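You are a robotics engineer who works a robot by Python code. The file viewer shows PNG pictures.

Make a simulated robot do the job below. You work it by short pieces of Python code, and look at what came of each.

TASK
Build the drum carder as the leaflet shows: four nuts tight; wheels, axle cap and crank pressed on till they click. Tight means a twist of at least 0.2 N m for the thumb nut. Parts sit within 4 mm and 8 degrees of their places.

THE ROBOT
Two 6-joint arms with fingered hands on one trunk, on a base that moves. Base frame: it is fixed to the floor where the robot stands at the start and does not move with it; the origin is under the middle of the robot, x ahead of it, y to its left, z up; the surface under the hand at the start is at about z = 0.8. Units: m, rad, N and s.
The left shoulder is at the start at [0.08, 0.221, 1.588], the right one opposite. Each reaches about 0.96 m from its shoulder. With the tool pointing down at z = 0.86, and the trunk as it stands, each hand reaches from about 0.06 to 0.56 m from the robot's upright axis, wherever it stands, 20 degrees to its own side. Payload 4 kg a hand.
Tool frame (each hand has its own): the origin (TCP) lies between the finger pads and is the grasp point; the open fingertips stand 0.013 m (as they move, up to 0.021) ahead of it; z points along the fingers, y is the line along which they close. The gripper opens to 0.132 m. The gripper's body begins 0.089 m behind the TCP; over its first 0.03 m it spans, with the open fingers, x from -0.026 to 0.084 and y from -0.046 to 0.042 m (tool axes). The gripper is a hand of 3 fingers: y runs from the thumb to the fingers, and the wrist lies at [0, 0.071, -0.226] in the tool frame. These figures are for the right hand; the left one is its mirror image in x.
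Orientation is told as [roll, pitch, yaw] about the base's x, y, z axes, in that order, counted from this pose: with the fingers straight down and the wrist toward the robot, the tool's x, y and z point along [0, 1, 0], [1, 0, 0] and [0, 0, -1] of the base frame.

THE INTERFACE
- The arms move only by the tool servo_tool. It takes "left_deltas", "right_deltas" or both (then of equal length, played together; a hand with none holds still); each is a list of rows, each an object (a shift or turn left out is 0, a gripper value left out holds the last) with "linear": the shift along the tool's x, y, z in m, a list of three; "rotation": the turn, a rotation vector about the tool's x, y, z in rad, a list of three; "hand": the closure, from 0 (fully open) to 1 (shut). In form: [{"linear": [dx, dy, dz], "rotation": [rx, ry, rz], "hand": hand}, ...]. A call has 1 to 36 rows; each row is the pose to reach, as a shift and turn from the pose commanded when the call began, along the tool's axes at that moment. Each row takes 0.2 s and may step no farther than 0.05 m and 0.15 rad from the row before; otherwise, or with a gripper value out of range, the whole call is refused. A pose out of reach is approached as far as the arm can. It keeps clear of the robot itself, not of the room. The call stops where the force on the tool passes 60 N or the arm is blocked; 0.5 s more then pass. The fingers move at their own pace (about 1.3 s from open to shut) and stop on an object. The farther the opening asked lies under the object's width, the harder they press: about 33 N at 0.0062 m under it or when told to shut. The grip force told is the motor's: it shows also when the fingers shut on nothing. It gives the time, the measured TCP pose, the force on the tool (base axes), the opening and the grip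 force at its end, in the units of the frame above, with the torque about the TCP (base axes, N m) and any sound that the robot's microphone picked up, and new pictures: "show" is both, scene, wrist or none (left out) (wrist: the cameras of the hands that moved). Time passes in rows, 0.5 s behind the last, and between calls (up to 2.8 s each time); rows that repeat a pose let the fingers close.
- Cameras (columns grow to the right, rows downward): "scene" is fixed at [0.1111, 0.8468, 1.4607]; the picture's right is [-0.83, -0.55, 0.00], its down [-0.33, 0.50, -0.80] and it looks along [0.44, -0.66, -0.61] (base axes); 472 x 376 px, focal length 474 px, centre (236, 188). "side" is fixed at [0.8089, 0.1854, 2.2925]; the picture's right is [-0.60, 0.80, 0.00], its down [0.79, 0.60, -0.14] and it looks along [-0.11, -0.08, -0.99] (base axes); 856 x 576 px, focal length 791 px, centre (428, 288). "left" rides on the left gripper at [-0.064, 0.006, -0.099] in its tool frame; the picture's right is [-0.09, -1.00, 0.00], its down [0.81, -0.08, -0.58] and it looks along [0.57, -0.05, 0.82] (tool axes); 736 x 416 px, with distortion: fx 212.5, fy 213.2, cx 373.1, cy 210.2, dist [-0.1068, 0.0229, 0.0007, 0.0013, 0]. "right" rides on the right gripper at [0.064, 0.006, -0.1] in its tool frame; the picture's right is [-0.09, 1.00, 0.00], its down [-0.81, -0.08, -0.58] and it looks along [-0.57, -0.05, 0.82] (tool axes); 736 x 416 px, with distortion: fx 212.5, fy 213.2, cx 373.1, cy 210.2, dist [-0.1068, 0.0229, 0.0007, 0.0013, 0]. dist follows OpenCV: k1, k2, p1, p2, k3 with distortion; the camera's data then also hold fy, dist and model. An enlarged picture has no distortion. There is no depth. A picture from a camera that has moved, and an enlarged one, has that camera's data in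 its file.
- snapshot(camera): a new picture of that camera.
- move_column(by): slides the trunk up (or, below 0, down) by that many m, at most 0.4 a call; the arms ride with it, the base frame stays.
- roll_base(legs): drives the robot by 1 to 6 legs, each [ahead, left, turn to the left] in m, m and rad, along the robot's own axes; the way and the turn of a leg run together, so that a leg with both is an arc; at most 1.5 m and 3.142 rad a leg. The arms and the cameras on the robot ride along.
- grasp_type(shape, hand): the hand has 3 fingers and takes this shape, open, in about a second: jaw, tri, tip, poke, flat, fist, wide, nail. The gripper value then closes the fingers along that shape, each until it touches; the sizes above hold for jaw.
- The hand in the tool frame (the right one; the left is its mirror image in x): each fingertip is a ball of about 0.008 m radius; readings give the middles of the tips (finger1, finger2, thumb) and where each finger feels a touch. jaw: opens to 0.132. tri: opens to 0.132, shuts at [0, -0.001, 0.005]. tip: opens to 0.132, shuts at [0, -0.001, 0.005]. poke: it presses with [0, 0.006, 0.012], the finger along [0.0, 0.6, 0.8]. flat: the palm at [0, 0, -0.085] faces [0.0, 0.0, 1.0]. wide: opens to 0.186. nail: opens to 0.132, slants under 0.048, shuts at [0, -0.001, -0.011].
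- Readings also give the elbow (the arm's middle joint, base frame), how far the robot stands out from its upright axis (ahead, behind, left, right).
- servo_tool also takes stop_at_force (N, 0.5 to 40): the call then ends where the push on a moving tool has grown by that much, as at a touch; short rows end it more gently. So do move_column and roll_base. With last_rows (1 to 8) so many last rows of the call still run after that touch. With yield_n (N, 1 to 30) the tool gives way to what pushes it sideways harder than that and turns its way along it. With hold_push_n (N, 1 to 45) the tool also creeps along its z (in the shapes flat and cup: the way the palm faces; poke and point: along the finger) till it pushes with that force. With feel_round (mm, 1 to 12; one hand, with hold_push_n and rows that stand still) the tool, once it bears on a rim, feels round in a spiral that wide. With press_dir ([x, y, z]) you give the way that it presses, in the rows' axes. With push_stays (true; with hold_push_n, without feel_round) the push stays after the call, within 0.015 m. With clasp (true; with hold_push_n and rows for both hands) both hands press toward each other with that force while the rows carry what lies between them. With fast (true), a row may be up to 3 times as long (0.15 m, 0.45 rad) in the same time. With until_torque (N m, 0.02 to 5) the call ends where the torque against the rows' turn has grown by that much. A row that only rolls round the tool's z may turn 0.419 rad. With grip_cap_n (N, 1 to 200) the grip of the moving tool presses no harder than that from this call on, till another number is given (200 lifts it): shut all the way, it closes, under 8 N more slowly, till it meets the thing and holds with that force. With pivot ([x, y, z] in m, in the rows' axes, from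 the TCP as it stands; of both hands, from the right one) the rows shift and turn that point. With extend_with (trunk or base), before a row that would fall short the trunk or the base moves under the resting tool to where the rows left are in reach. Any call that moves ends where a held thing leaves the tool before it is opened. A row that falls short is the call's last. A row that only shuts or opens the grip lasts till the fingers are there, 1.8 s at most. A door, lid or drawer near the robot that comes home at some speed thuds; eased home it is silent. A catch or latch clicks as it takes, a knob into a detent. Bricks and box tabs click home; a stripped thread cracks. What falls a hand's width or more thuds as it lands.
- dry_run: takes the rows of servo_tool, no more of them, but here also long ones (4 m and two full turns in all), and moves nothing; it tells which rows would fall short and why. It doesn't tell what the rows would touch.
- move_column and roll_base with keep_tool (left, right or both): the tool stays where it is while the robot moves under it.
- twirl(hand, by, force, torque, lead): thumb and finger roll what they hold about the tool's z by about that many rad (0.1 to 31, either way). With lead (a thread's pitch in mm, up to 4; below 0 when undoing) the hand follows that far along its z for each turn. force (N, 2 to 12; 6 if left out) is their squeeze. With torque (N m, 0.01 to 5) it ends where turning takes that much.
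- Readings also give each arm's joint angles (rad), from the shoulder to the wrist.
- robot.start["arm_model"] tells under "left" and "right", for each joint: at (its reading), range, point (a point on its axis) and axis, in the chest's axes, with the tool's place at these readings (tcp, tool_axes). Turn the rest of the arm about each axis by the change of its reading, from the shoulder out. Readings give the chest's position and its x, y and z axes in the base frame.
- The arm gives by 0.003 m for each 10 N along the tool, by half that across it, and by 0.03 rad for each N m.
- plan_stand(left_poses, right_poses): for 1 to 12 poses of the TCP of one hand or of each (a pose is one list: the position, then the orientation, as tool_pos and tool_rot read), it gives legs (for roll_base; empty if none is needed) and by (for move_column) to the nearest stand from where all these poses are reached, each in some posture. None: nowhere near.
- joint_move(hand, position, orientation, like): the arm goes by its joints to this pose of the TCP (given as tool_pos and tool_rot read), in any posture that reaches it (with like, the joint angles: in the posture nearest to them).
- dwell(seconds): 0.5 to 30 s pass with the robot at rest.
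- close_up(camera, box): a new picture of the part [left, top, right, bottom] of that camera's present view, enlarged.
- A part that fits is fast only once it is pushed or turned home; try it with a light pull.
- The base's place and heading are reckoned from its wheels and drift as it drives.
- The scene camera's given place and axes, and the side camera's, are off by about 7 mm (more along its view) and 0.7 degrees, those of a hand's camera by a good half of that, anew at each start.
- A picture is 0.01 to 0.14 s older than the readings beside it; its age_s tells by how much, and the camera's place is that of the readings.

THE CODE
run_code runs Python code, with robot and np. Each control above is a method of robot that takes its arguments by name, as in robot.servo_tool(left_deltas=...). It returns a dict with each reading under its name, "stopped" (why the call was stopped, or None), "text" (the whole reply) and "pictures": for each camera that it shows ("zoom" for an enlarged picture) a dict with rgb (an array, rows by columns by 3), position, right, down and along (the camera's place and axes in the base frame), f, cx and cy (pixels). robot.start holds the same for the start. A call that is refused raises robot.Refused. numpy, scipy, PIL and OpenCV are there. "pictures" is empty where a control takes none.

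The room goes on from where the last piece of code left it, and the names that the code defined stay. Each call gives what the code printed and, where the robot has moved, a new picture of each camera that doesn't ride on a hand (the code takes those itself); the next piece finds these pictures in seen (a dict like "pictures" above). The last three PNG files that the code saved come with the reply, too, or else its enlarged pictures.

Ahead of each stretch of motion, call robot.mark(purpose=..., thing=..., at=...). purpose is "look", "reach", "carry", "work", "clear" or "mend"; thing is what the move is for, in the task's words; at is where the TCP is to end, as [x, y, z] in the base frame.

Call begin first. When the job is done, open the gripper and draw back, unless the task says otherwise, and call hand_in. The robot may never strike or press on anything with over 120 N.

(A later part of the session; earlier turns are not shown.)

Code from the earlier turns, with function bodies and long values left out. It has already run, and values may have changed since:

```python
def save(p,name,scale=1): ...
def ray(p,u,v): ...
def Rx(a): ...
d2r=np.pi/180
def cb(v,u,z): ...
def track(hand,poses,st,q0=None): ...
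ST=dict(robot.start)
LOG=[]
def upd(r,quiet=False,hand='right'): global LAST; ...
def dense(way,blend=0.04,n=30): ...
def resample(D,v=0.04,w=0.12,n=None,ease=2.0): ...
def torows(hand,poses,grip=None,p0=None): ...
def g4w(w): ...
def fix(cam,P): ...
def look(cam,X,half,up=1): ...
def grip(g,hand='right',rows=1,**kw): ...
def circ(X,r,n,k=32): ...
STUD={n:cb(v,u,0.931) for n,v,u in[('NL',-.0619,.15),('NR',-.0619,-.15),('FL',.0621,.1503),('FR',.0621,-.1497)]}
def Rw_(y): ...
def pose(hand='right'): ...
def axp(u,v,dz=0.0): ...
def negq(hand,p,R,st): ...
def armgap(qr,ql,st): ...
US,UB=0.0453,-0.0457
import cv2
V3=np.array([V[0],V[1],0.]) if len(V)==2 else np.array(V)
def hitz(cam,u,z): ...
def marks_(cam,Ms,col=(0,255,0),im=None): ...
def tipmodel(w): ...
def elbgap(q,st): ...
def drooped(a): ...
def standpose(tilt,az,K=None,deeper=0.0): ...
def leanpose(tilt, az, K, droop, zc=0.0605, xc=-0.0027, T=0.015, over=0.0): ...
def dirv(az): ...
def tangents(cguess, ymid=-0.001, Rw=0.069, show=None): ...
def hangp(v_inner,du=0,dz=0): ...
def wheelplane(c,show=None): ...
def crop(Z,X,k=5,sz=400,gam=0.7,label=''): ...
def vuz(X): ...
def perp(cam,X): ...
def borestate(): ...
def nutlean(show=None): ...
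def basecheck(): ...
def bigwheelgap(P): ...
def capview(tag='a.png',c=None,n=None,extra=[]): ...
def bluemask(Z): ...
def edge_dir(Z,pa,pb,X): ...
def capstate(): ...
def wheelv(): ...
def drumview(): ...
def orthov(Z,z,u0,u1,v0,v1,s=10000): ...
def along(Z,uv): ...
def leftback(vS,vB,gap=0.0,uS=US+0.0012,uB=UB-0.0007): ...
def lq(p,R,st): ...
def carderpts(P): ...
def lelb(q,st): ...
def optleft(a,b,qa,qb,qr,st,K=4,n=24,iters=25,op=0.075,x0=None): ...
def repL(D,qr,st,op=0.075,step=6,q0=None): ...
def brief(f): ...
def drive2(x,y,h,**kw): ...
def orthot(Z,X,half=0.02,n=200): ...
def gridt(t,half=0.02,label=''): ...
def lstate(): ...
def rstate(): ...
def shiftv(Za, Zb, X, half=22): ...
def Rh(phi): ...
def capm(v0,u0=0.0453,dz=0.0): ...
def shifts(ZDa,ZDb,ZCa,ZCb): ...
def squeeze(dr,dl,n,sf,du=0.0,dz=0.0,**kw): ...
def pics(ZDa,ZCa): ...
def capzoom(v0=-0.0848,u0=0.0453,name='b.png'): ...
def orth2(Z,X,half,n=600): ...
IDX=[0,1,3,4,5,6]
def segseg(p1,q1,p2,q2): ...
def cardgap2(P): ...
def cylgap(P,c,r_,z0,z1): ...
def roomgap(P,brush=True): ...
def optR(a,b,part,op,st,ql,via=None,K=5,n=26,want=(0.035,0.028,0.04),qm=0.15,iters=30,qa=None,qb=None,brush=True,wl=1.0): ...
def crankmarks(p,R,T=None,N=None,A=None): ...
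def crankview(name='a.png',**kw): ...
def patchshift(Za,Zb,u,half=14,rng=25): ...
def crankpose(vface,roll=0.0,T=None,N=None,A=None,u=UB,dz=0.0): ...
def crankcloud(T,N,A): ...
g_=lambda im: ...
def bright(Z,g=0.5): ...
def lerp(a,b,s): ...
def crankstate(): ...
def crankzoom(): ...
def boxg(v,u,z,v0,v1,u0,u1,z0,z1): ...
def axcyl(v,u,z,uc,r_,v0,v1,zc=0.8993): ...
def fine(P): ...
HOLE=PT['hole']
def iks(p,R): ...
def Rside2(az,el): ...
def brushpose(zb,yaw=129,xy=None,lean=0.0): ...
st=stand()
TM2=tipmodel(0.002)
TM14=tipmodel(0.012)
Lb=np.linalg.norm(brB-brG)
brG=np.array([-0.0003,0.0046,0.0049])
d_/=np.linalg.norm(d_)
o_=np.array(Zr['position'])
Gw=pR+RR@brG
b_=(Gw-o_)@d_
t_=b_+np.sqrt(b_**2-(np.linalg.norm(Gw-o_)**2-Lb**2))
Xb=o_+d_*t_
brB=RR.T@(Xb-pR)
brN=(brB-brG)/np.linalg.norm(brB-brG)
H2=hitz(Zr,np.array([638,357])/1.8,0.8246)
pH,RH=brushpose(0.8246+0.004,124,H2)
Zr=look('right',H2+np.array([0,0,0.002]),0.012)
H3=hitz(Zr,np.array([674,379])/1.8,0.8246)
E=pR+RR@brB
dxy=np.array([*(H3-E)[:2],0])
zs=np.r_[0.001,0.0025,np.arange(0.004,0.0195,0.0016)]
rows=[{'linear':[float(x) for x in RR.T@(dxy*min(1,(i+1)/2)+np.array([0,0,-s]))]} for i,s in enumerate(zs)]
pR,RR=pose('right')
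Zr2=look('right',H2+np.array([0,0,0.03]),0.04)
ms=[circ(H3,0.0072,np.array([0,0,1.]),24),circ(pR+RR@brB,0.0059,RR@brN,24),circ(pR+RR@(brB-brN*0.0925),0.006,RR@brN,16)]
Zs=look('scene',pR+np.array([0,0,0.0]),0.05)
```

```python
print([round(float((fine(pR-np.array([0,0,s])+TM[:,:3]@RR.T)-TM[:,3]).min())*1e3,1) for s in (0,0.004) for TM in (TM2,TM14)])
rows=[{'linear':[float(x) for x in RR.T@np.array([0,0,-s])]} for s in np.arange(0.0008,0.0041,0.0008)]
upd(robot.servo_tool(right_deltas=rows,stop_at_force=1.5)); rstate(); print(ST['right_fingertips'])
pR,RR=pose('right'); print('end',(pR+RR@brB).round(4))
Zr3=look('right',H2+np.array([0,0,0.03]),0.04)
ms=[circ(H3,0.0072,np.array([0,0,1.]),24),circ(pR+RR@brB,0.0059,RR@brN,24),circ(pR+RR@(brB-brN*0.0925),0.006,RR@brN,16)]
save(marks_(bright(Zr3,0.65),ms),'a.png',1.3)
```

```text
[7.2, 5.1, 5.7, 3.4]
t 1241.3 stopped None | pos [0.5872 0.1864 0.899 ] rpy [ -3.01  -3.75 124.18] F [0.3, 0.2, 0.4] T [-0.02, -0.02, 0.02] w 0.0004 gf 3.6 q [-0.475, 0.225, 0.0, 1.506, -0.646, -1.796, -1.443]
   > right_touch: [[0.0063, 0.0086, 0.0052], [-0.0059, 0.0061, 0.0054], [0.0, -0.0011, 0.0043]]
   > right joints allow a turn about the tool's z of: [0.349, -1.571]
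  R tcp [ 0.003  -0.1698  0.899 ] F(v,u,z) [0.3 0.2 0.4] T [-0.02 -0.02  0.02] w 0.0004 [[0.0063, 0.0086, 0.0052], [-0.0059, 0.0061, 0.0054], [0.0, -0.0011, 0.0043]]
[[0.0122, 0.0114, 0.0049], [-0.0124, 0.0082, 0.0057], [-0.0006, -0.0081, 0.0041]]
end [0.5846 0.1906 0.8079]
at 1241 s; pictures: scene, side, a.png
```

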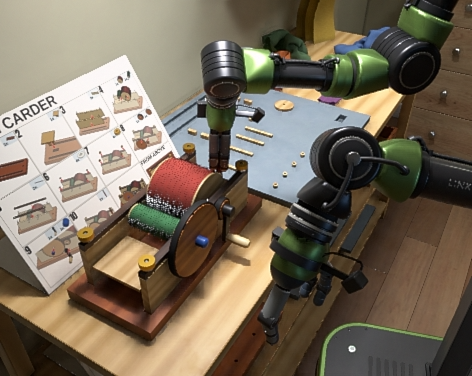

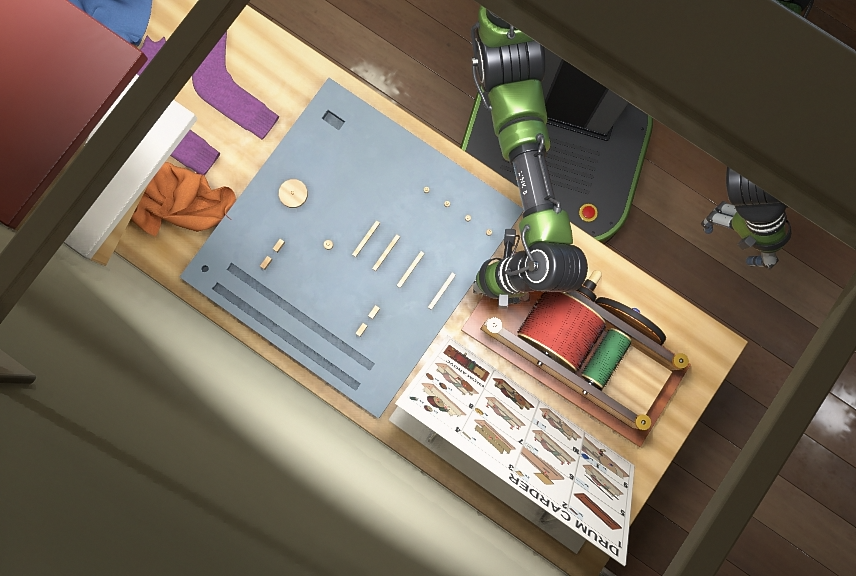

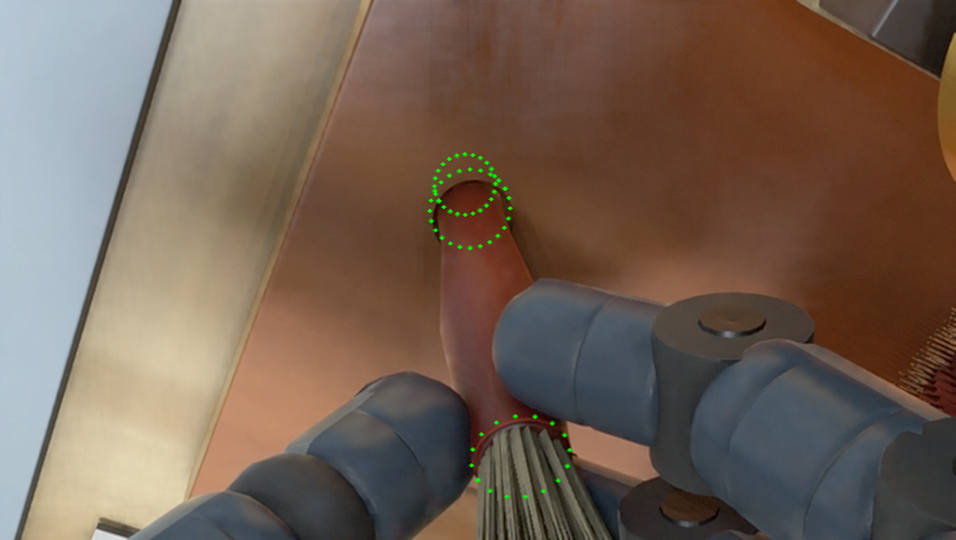

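```python
robot.mark(purpose='clear',thing='brush',at=[float(x) for x in pR+np.array([0,0,0.07])])
grip(float(g4w(0.013)),rows=1); rstate()
pR,RR=pose('right')
Zr4=look('right',H2+np.array([0,0,0.045]),0.04)
ms=[circ(H3,0.0072,np.array([0,0,1.]),24)]+[circ(np.array([H3[0],H3[1],z]),0.006,np.array([0,0,1.]),16) for z in (0.9004,)]
save(marks_(bright(Zr4,0.65),ms),'a.png',1.6)
```

```text
t 1242.3 stopped None | pos [0.587  0.1865 0.8987] rpy [ -2.99  -3.74 124.2 ] F [0.3, 0.3, -0.4] T [0.0, 0.01, -0.02] w 0.0128 gf 0.0 q [-0.476, 0.225, 0.0, 1.504, -0.646, -1.796, -1.443]
   > right joints allow a turn about the tool's z of: [0.349, -1.571]
   tips [[0.0119, 0.0161, 0.0053], [-0.012, 0.0148, 0.0051], [0.0001, -0.016, 0.004]]
  R tcp [ 0.0028 -0.1697  0.8987] F(v,u,z) [ 0.3  0.3 -0.4] T [ 0.    0.01 -0.02] w 0.0128
at 1242 s; pictures: scene, side, a.png
```

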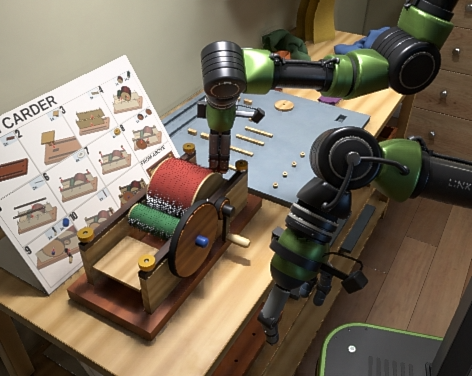

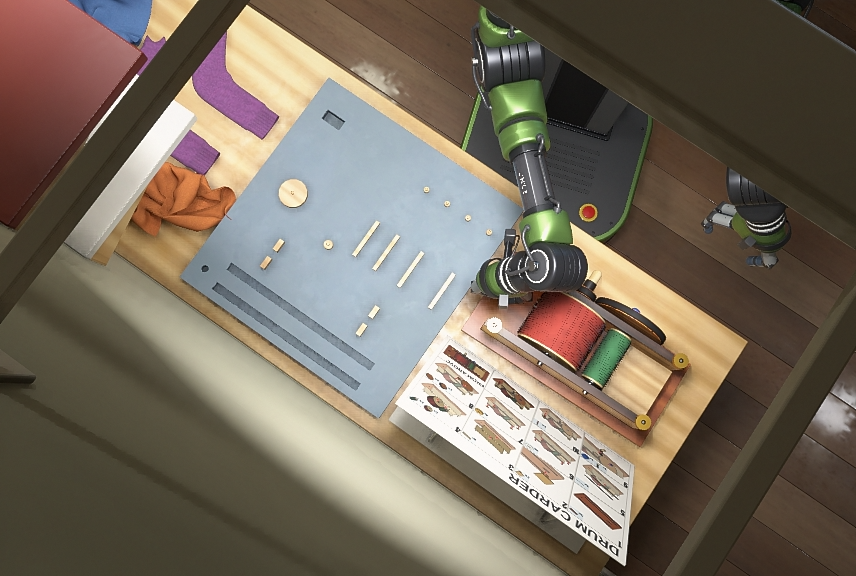

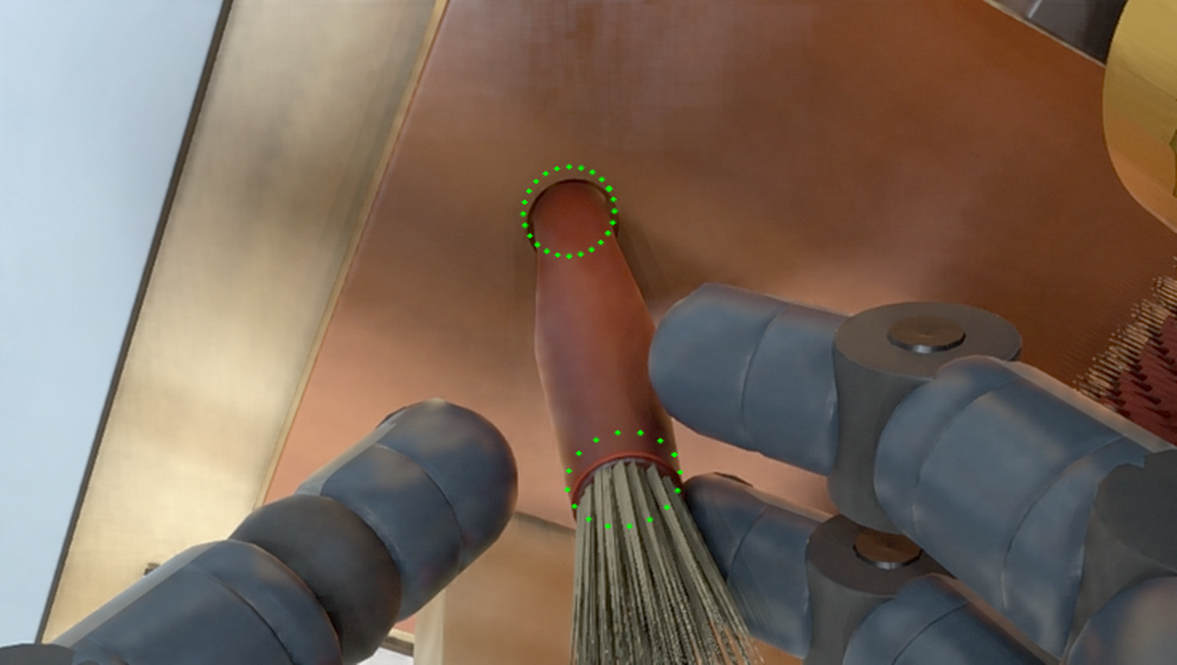

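```python
pE=np.array([0.40,-0.10,0.99]); RE=Rw_(140)
way=[(pR,RR),(pR+np.array([0,0,0.072]),RR),(np.array([0.55,0.10,0.985]),Rw_(134)@Rx(-3*d2r)),(pE,RE)]
DD=dense(way,0.02)
head=[(pR+np.array([0,0,s]),RR) for s in (0.005,0.016,0.032,0.05)]
i0=min(range(len(DD)),key=lambda i:np.linalg.norm(DD[i][0]-head[-1][0]))
P_=head+resample(DD[i0:],0.032,0.1,None,2.0); n=len(P_)
ws=[0.014,0.018,0.024,0.026,0.026,0.026]+list(np.linspace(0.03,0.10,n-6))
m,Q=track('right',P_,st,np.array(ST['right_joint angles'])); ql=np.array(ST['left_joint angles']); print(n,m)
ok=m>0.03
for i,(p,R) in enumerate(P_):
    TM=tipmodel(ws[i]); P=p+TM[:,:3]@R.T
    g=(float((fine(P)-TM[:,3]).min()),float((cylgap(P,H3[:2]+np.array([0.001,0.001]),0.007,0.82,0.933)-TM[:,3]).min()),armgap(Q[i],ql,st)[0],elbgap(Q[i],st))
    print(i,p.round(3),np.round(g,3),Q[i][IDX].round(2)); ok&=g[0]>0.002 and g[1]>-0.001 and g[2]>0.03
rows=torows('right',P_,[float(g4w(w_)) for w_ in ws]); d_=robot.dry_run(right_deltas=rows)['text']; print(d_[:60],ok)
if ok and d_.startswith('every row'):
    robot.mark(purpose='clear',thing='brush',at=[float(x) for x in pE])
    upd(robot.servo_tool(right_deltas=rows))
```

```text
18 0.01641253580604607
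0 [0.587 0.186 0.904] [0.005 0.001 0.18  0.171] [-0.47  0.21  1.53 -0.65 -1.81 -1.45]
1 [0.587 0.186 0.915] [0.01  0.002 0.18  0.171] [-0.47  0.22  1.56 -0.65 -1.83 -1.47]
2 [0.587 0.186 0.931] [0.012 0.005 0.18  0.173] [-0.47  0.22  1.6  -0.66 -1.87 -1.5 ]
3 [0.587 0.186 0.949] [0.019 0.01  0.181 0.175] [-0.47  0.23  1.64 -0.67 -1.91 -1.53]
4 [0.587 0.186 0.956] [0.024 0.014 0.182 0.176] [-0.47  0.23  1.66 -0.67 -1.92 -1.55]
5 [0.581 0.173 0.972] [0.032 0.026 0.186 0.17 ] [-0.46  0.21  1.74 -0.69 -1.95 -1.62]
6 [0.57  0.146 0.977] [0.04  0.035 0.192 0.153] [-0.43  0.14  1.84 -0.7  -1.95 -1.72]
7 [0.558 0.119 0.982] [0.05  0.056 0.201 0.137] [-0.41  0.08  1.93 -0.7  -1.93 -1.81]
8 [0.544 0.092 0.985] [0.065 0.083 0.208 0.121] [-0.39  0.01  2.02 -0.7  -1.92 -1.88]
9 [0.526 0.068 0.986] [0.085 0.111 0.214 0.103] [-0.37 -0.07  2.11 -0.7  -1.91 -1.91]
10 [0.508 0.044 0.986] [0.109 0.139 0.221 0.087] [-0.36 -0.15  2.19 -0.7  -1.89 -1.93]
11 [0.49  0.02  0.987] [0.135 0.169 0.231 0.075] [-0.34 -0.23  2.26 -0.7  -1.87 -1.95]
12 [ 0.472 -0.004  0.988] [0.163 0.198 0.242 0.066] [-0.32 -0.32  2.33 -0.69 -1.83 -1.96]
13 [ 0.454 -0.028  0.988] [0.192 0.228 0.256 0.062] [-0.29 -0.41  2.4  -0.69 -1.79 -1.97]
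14 [ 0.436 -0.052  0.989] [0.221 0.258 0.272 0.063] [-0.26 -0.5   2.45 -0.67 -1.73 -1.99]
15 [ 0.418 -0.076  0.989] [0.251 0.288 0.289 0.063] [-0.2  -0.6   2.51 -0.66 -1.65 -2.01]
16 [ 0.405 -0.094  0.99 ] [0.273 0.311 0.301 0.057] [-0.15 -0.68  2.54 -0.65 -1.58 -2.03]
17 [ 0.4  -0.1   0.99] [0.28  0.319 0.301 0.053] [-0.13 -0.7   2.55 -0.64 -1.55 -2.04]
every row is in reach
right fingertips at the last pose, as  False
at 1242 s; pictures: scene, side
```

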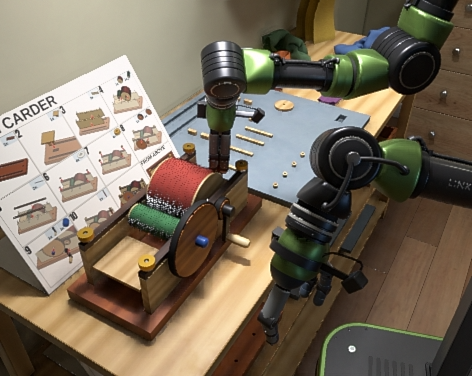

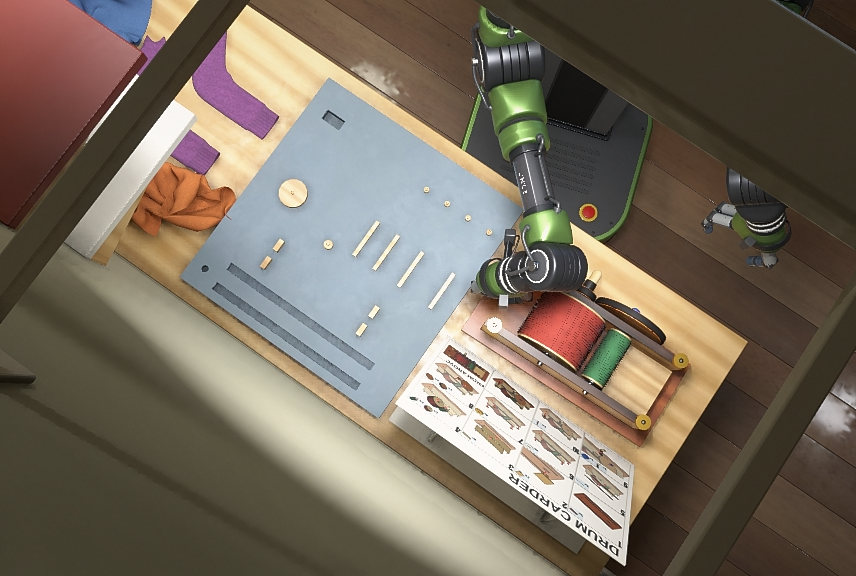

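```python
pE=np.array([0.47,-0.07,0.96]); RE=Rw_(138)
way=[(pR,RR),(pR+np.array([0,0,0.072]),RR),(np.array([0.555,0.10,0.975]),Rw_(133)@Rx(-3*d2r)),(pE,RE)]
DD=dense(way,0.02)
i0=min(range(len(DD)),key=lambda i:np.linalg.norm(DD[i][0]-head[-1][0]))
P_=head+resample(DD[i0:],0.03,0.1,None,2.0); n=len(P_)
ws=[0.015,0.019,0.024,0.026,0.026,0.026]+list(np.linspace(0.03,0.11,n-6))
m,Q=track('right',P_,st,np.array(ST['right_joint angles'])); print(n,m)
gs=[]
for i,(p,R) in enumerate(P_):
    TM=tipmodel(ws[i]); P=p+TM[:,:3]@R.T
    gs.append((float((fine(P)-TM[:,3]).min()),float((cylgap(P,H3[:2]+np.array([0.001,0.001]),0.007,0.82,0.933)-TM[:,3]).min()),armgap(Q[i],ql,st)[0],elbgap(Q[i],st)))
gs=np.array(gs); print(gs.min(0))
rows=torows('right',P_,[float(g4w(w_)) for w_ in ws]); d_=robot.dry_run(right_deltas=rows)['text']; print(d_[:60])
if m>0.03 and gs[:,0].min()>0.002 and gs[:,1].min()>-0.001 and d_.startswith('every row'):
    robot.mark(purpose='clear',thing='brush',at=[float(x) for x in pE])
    upd(robot.servo_tool(right_deltas=rows))
    Zc=look('side',cb(-0.02,0,0.88),0.16); save(Zc['rgb'],'a.png',1.7)
    Zc2=look('scene',cb(-0.03,0,0.88),0.17); save(bright(Zc2,0.75)['rgb'],'c.png',2.6)
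    basecheck()
```

```text
17 0.05713480148053507
[0.00467384 0.00133227 0.18       0.039597  ]
every row is in reach
right fingertips at the last pose, as 
t 1246.6 stopped None | pos [ 0.4693 -0.071   0.958 ] rpy [ -0.38  -0.15 137.93] F [0.0, 0.1, 0.2] T [0.01, 0.03, -0.01] w 0.1107 gf 0.0 q [-0.113, -0.456, 0.0, 2.339, -0.641, -1.583, -2.042]
   > right joints allow a turn about the tool's z of: [0.524, -0.698]
at 1247 s; pictures: scene, side, a.png, c.png, b.png
```

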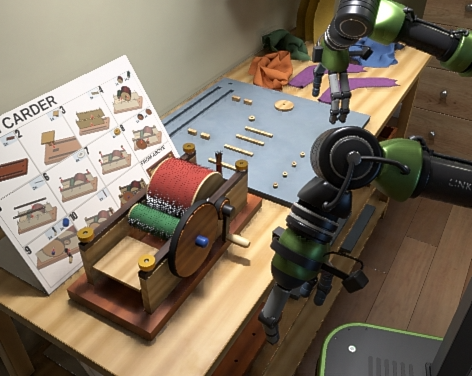

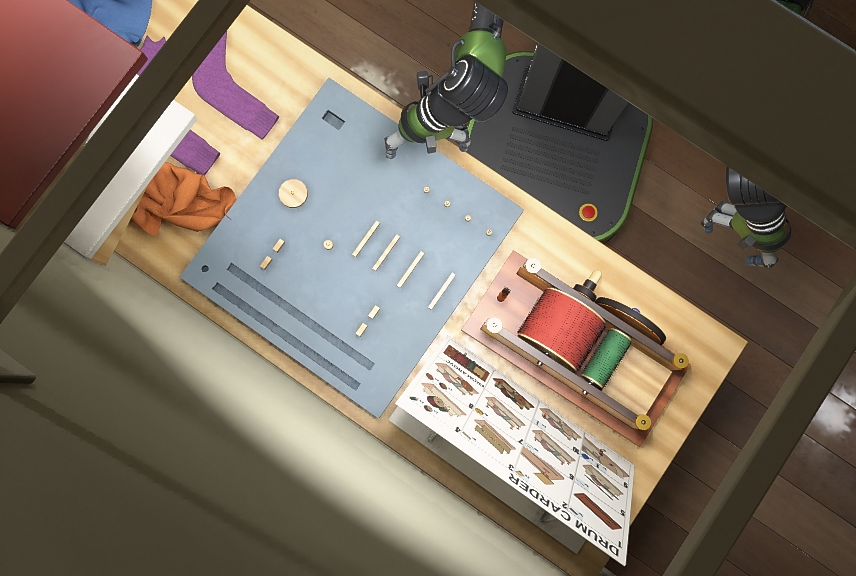

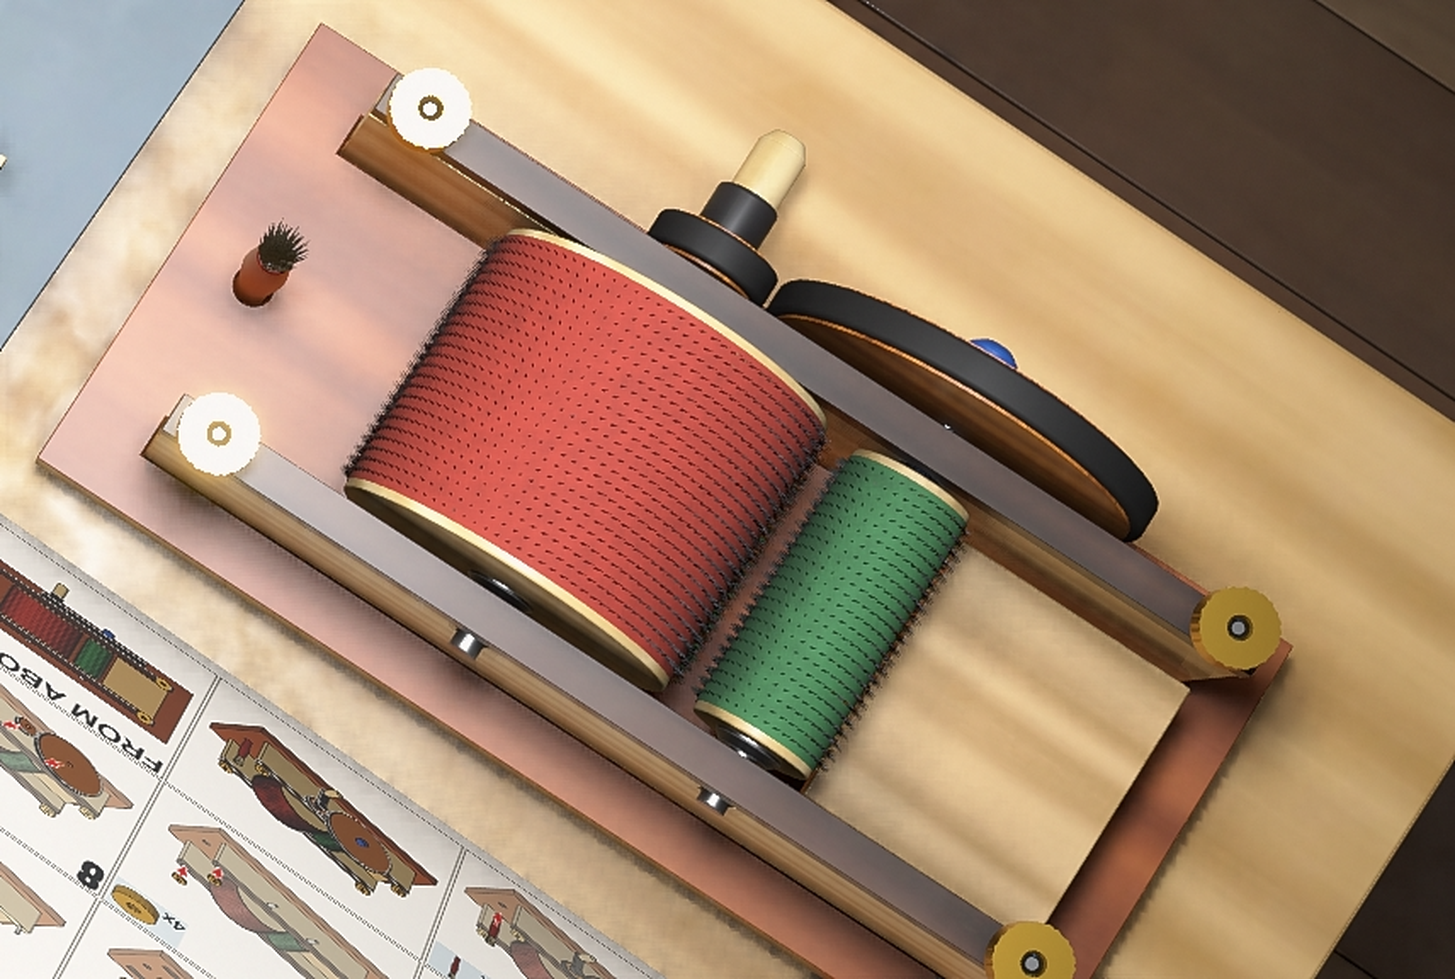

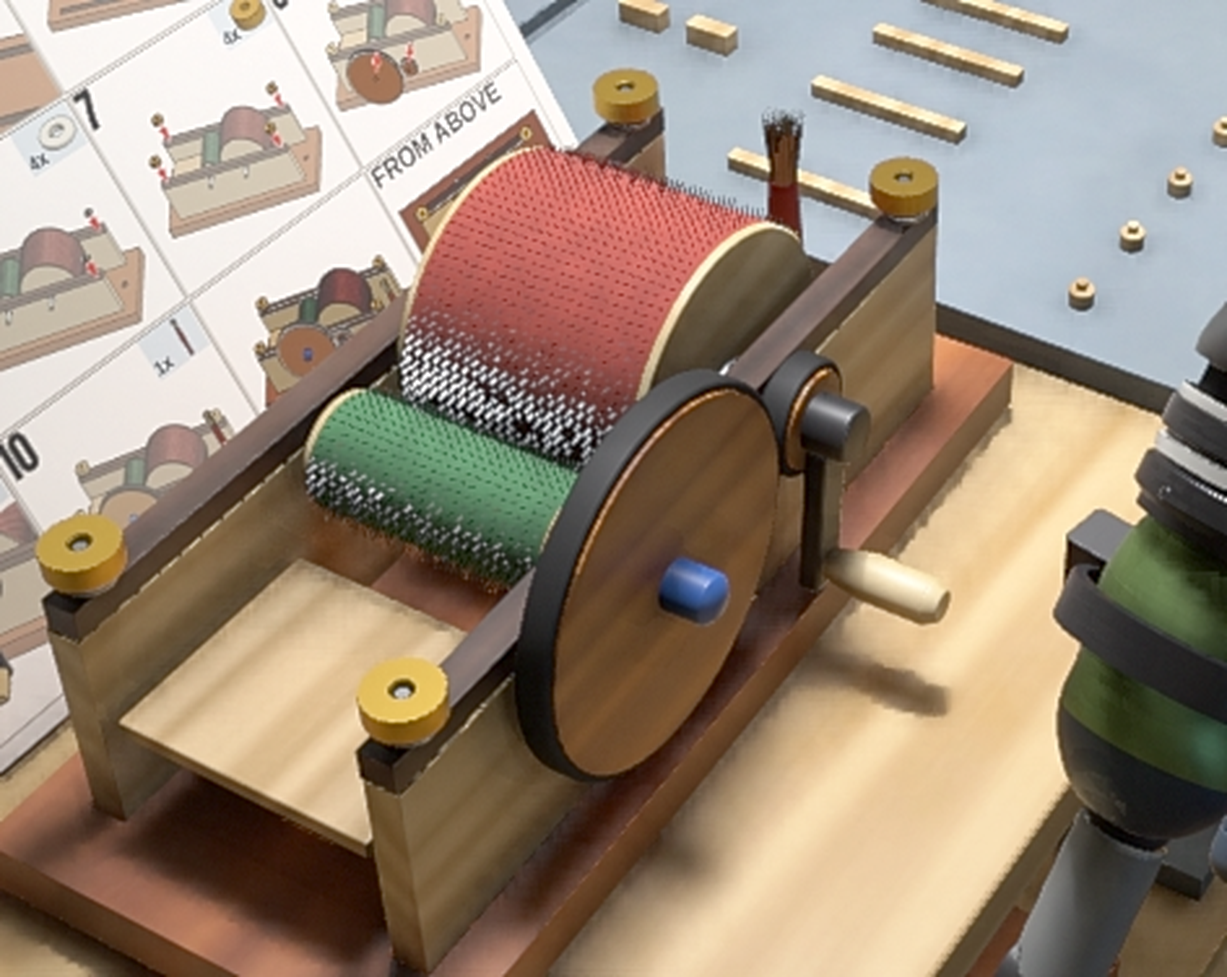

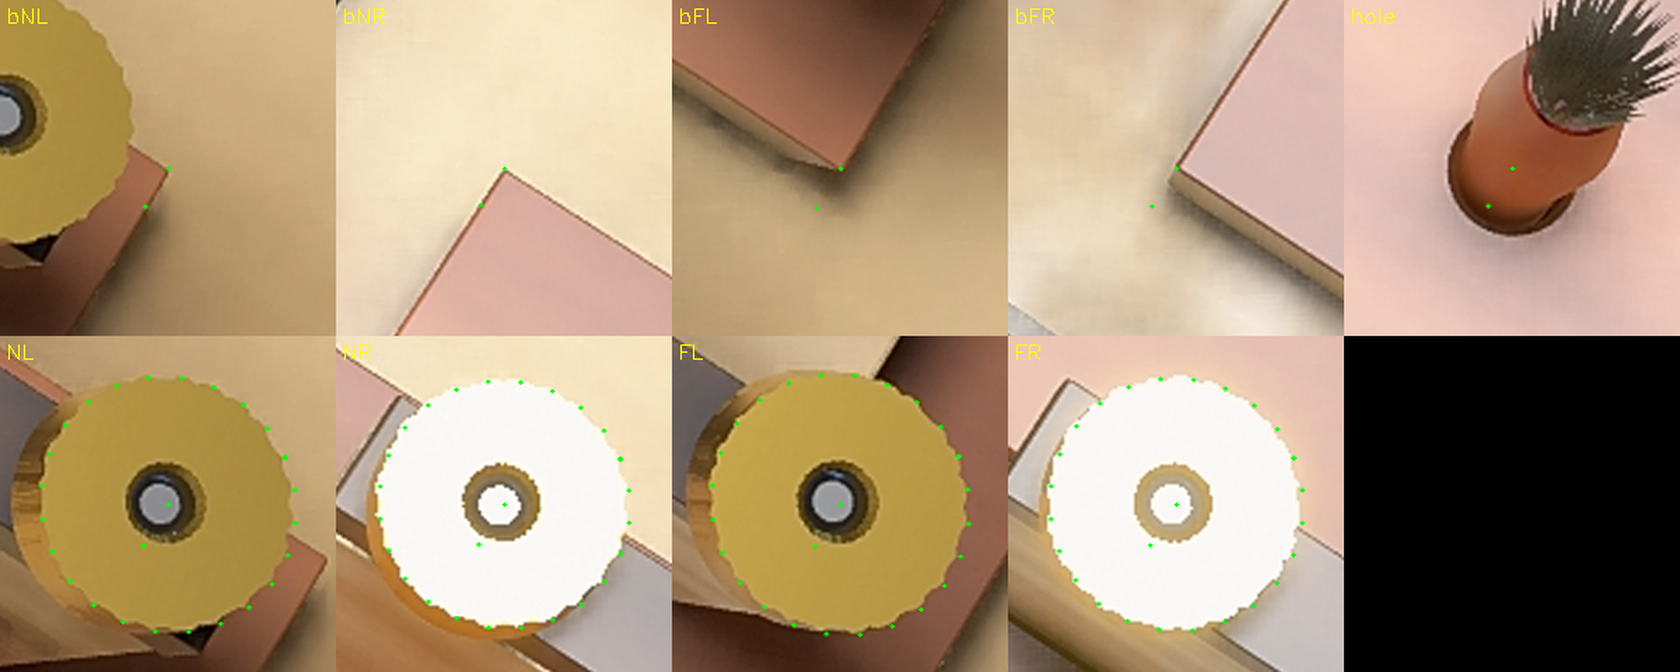

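```python
UPv=np.array([0,0,1.])
Xt=np.array([HOLE[0],HOLE[1],0.8066+0.0936])
Za=look('side',Xt,0.015); Zb=look('scene',Xt,0.03)
XH=axp(UB-0.001,-0.141,-0.0585); Zh=look('scene',XH,0.03); Zh2=look('side',XH,0.02)
t=[]
for Z,X,ms in ((Za,Xt,[circ(Xt,0.006,UPv,20)]),(Zb,Xt,[circ(Xt,0.006,UPv,20)]),(Zh,XH,[circ(XH,0.0063,V3,20)]),(Zh2,XH,[circ(XH,0.0063,V3,20)])):
    k=11000*((X-Z['position'])@Z['along'])/Z['f']; t.append(marks_(crop(Z,X,k,400,0.7),ms))
save(np.hstack(t),'a.png',1)
Zc=look('side',cb(-0.01,0,0.8993),0.11)
ms=[]
for uu,r_ in ((UB,0.062),(US,0.021)):
    for v in (-0.05,0.05): ms.append(circ(axp(uu,v),r_,V3,60))
ms+=[circ(axp(US,-0.083),0.065,V3,60),circ(axp(UB,-0.083),0.017,V3,30)]
ms=[np.array([x for x in m_ if x[2]>0.89]) for m_ in ms]
save(marks_(Zc,ms),'b.png',1.8)
Zl=fix('scene',robot.close_up(camera='scene',box=[0,50,200,300])['pictures']['zoom']); save(Zl['rgb'],'c.png',2.6)
wheelv()
```

```text
['scene'] C [0.4822 0.3971 0.9015] n [-0.9976 -0.0681  0.0088] pts 53 med res 0.052
  wheel outer face (v,u,z) [-0.0866  0.048   0.9015] n.u,n.z [0.0038 0.0088]
at 1247 s; pictures: a.png, b.png, c.png
```

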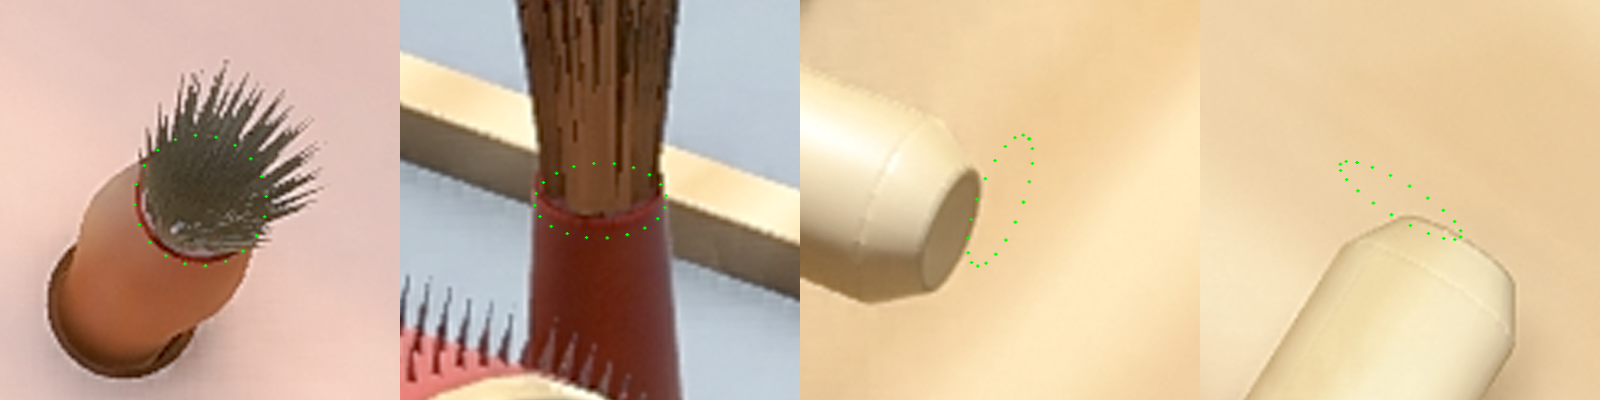

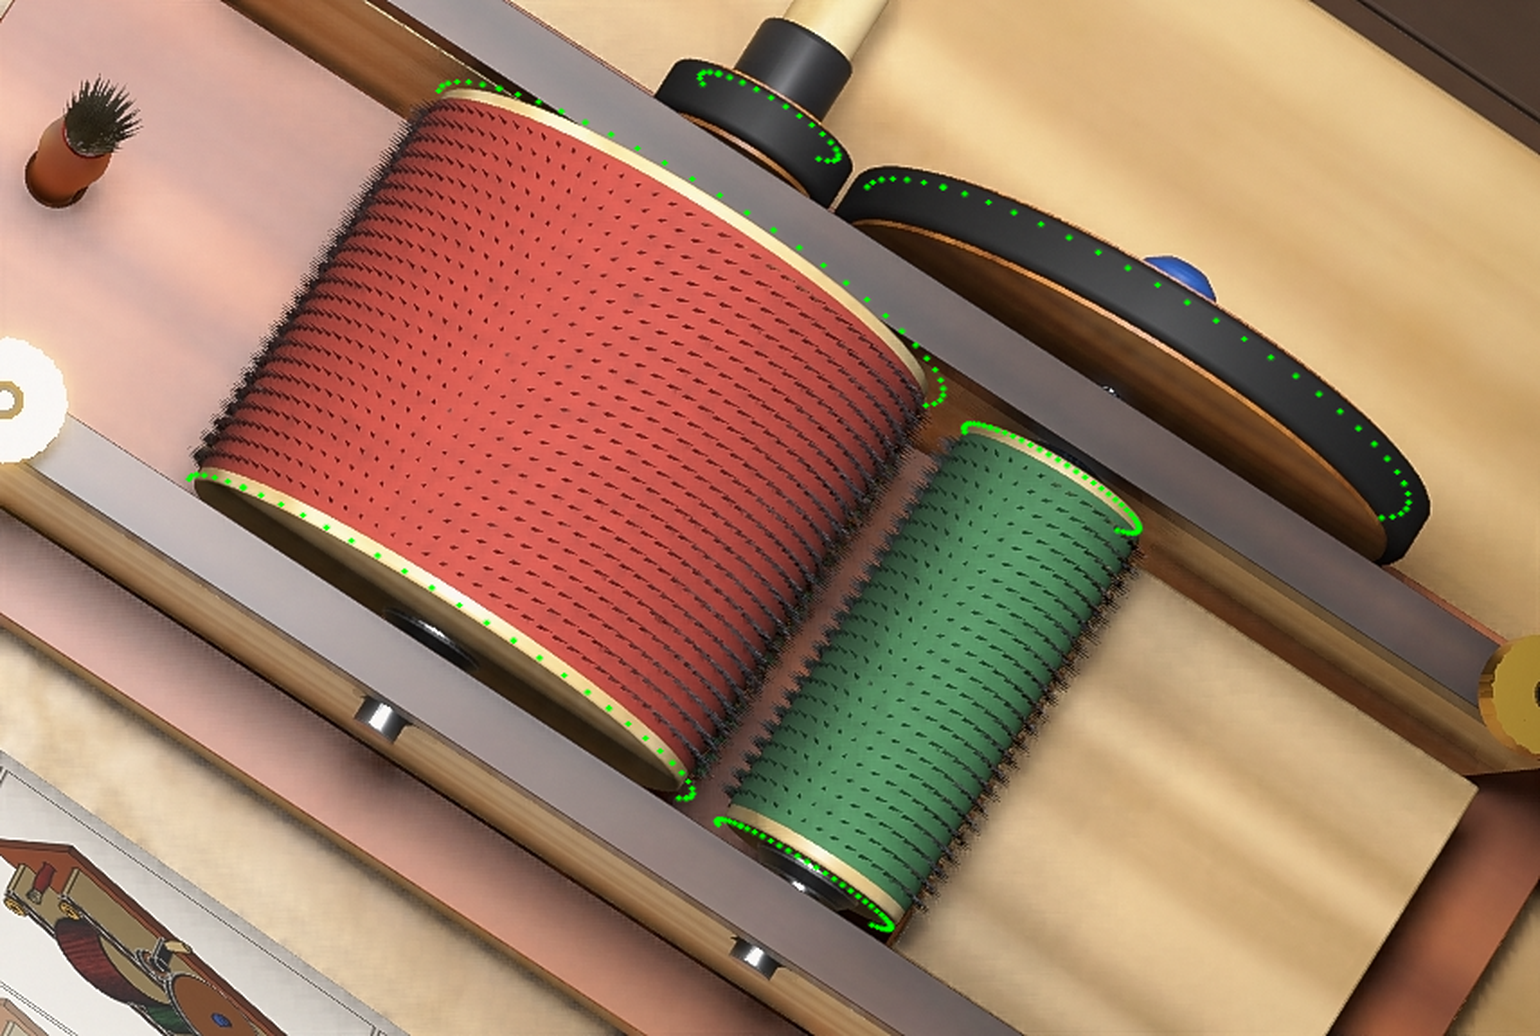

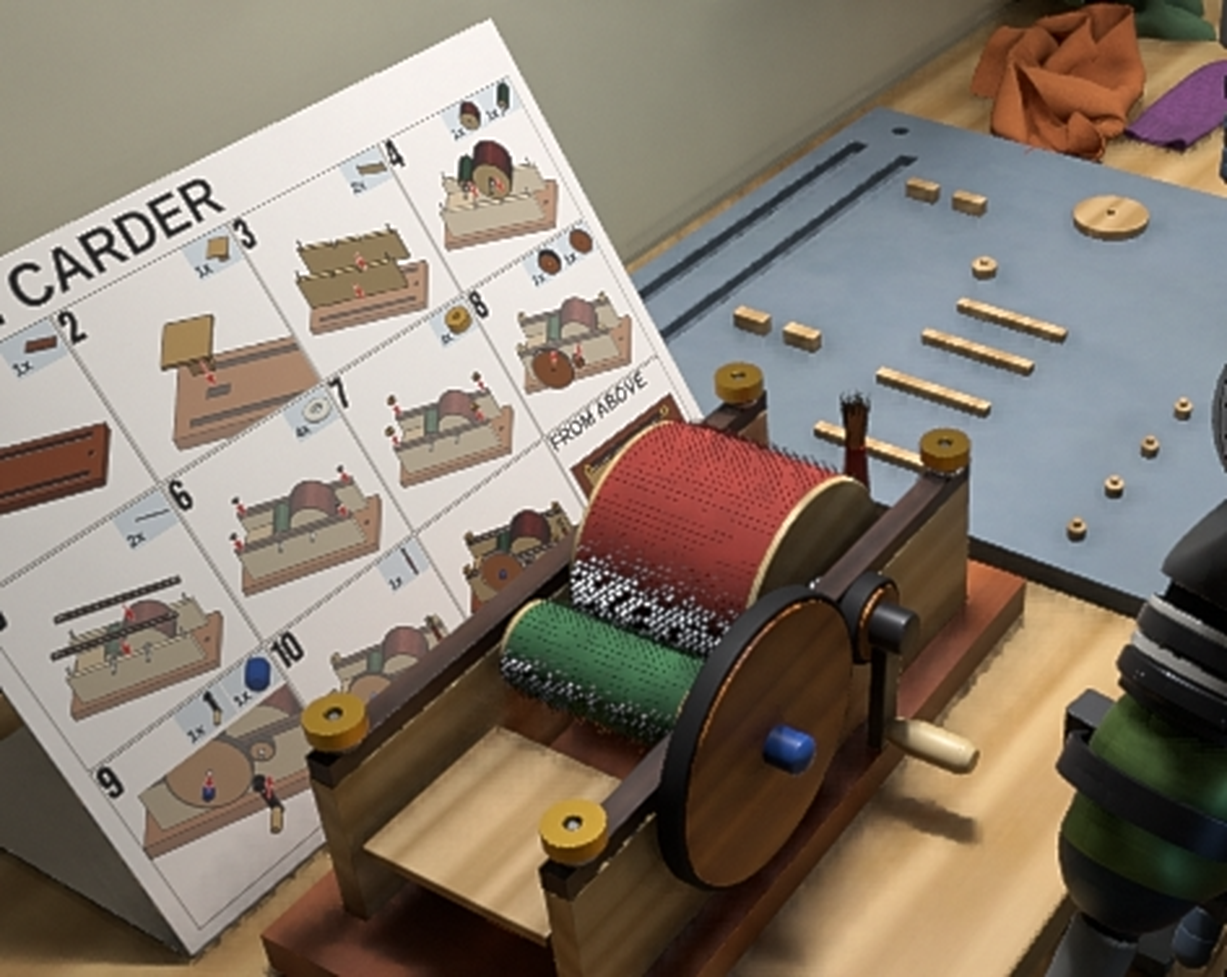

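```python
import re
def fl(t,k):
    m=re.search(r'^'+re.escape(k)+r': (.*)$',t,re.M); return m.group(1) if m else None
for i,t in enumerate(LOG):
    try:
        p=np.array(eval(fl(t,'right_tool_pos'))); T=eval(fl(t,'right_torque')); tm=float(fl(t,'time_s'))
    except Exception: continue
    near=[k for k in STUD if np.linalg.norm(p[:2]-np.array(STUD[k][:2]))<0.025 and p[2]<0.96]
    if near and abs(T[2])>=0.14:
        extra=[l for l in t.split('\n') if l.startswith(('stopped','heard','strokes','fingers rolled'))]
        print(i,tm,near[0],'T',T,'F',fl(t,'right_force'),'yaw',round(np.degrees(eval(fl(t,'right_tool_rot'))[2]),1),'gf',fl(t,'right_gripper_force'),[e[:150] for e in extra])
print([ (fl(t,'time_s'),fl(t,'heard')) for t in LOG if fl(t,'heard')])
```

```text
135 424.1 NL T [0.0, -0.02, 0.18] F [-0.8, -6.0, 0.2] yaw 121.2 gf 29.9 []
143 448.8 NL T [0.0, 0.04, 0.16] F [-0.3, -2.0, -0.5] yaw 166.3 gf 27.0 []
144 450.1 NL T [0.02, -0.03, 0.17] F [-0.4, -4.9, -0.3] yaw 154.8 gf 21.8 []
147 455.3 NL T [0.0, 0.09, 0.21] F [-0.9, 0.2, 0.2] yaw 155.6 gf 31.6 ['stopped in row 3 (right hand): the torque grew by the amount asked; the commanded pose is now the measured one']
174 579.5 NR T [-0.01, 0.06, 0.18] F [-0.5, -1.3, -1.2] yaw 160.9 gf 33.1 []
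175 580.0 NR T [0.01, 0.05, 0.2] F [-0.2, -2.4, 0.1] yaw 160.8 gf 32.6 []
176 581.4 NR T [0.0, -0.02, 0.25] F [0.0, -3.2, 0.0] yaw 142.7 gf 33.4 ['stopped in row 3 (right hand): the torque grew by the amount asked; the commanded pose is now the measured one']
200 696.0 FR T [-0.01, 0.04, 0.14] F [1.2, -2.0, -0.7] yaw 155.8 gf 32.9 ['stopped in row 7 (right hand): the torque grew by the amount asked; the commanded pose is now the measured one']
201 697.1 FR T [0.05, 0.02, 0.27] F [0.5, -2.8, -0.3] yaw 148.2 gf 32.8 []
266 904.1 FL T [0.02, 0.05, 0.2] F [0.7, -2.7, -0.3] yaw 130.6 gf 31.3 []
267 905.0 FL T [0.0, 0.03, 0.31] F [0.4, -2.4, 0.6] yaw 122.0 gf 33.3 []
271 915.1 NL T [0.03, 0.03, 0.21] F [0.2, -3.1, 0.7] yaw 175.4 gf 32.5 ['stopped in row 4 (right hand): the torque grew by the amount asked; the commanded pose is now the measured one']
272 916.1 NL T [0.07, 0.01, 0.15] F [0.6, -4.6, 0.3] yaw 169.3 gf 33.1 []
275 923.5 NL T [0.0, 0.07, 0.16] F [4.4, 4.1, -0.1] yaw 152.0 gf 27.8 []
[('230.9', 'thud'), ('710.2', 'thud'), ('1047.1', 'snap'), ('1103.2', 'snap'), ('1146.7', 'pop'), ('1170.6', 'snap'), ('1180.2', 'snap'), ('1215.5', 'snap')]
at 1247 s; pictures: none, as the robot has not moved
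```

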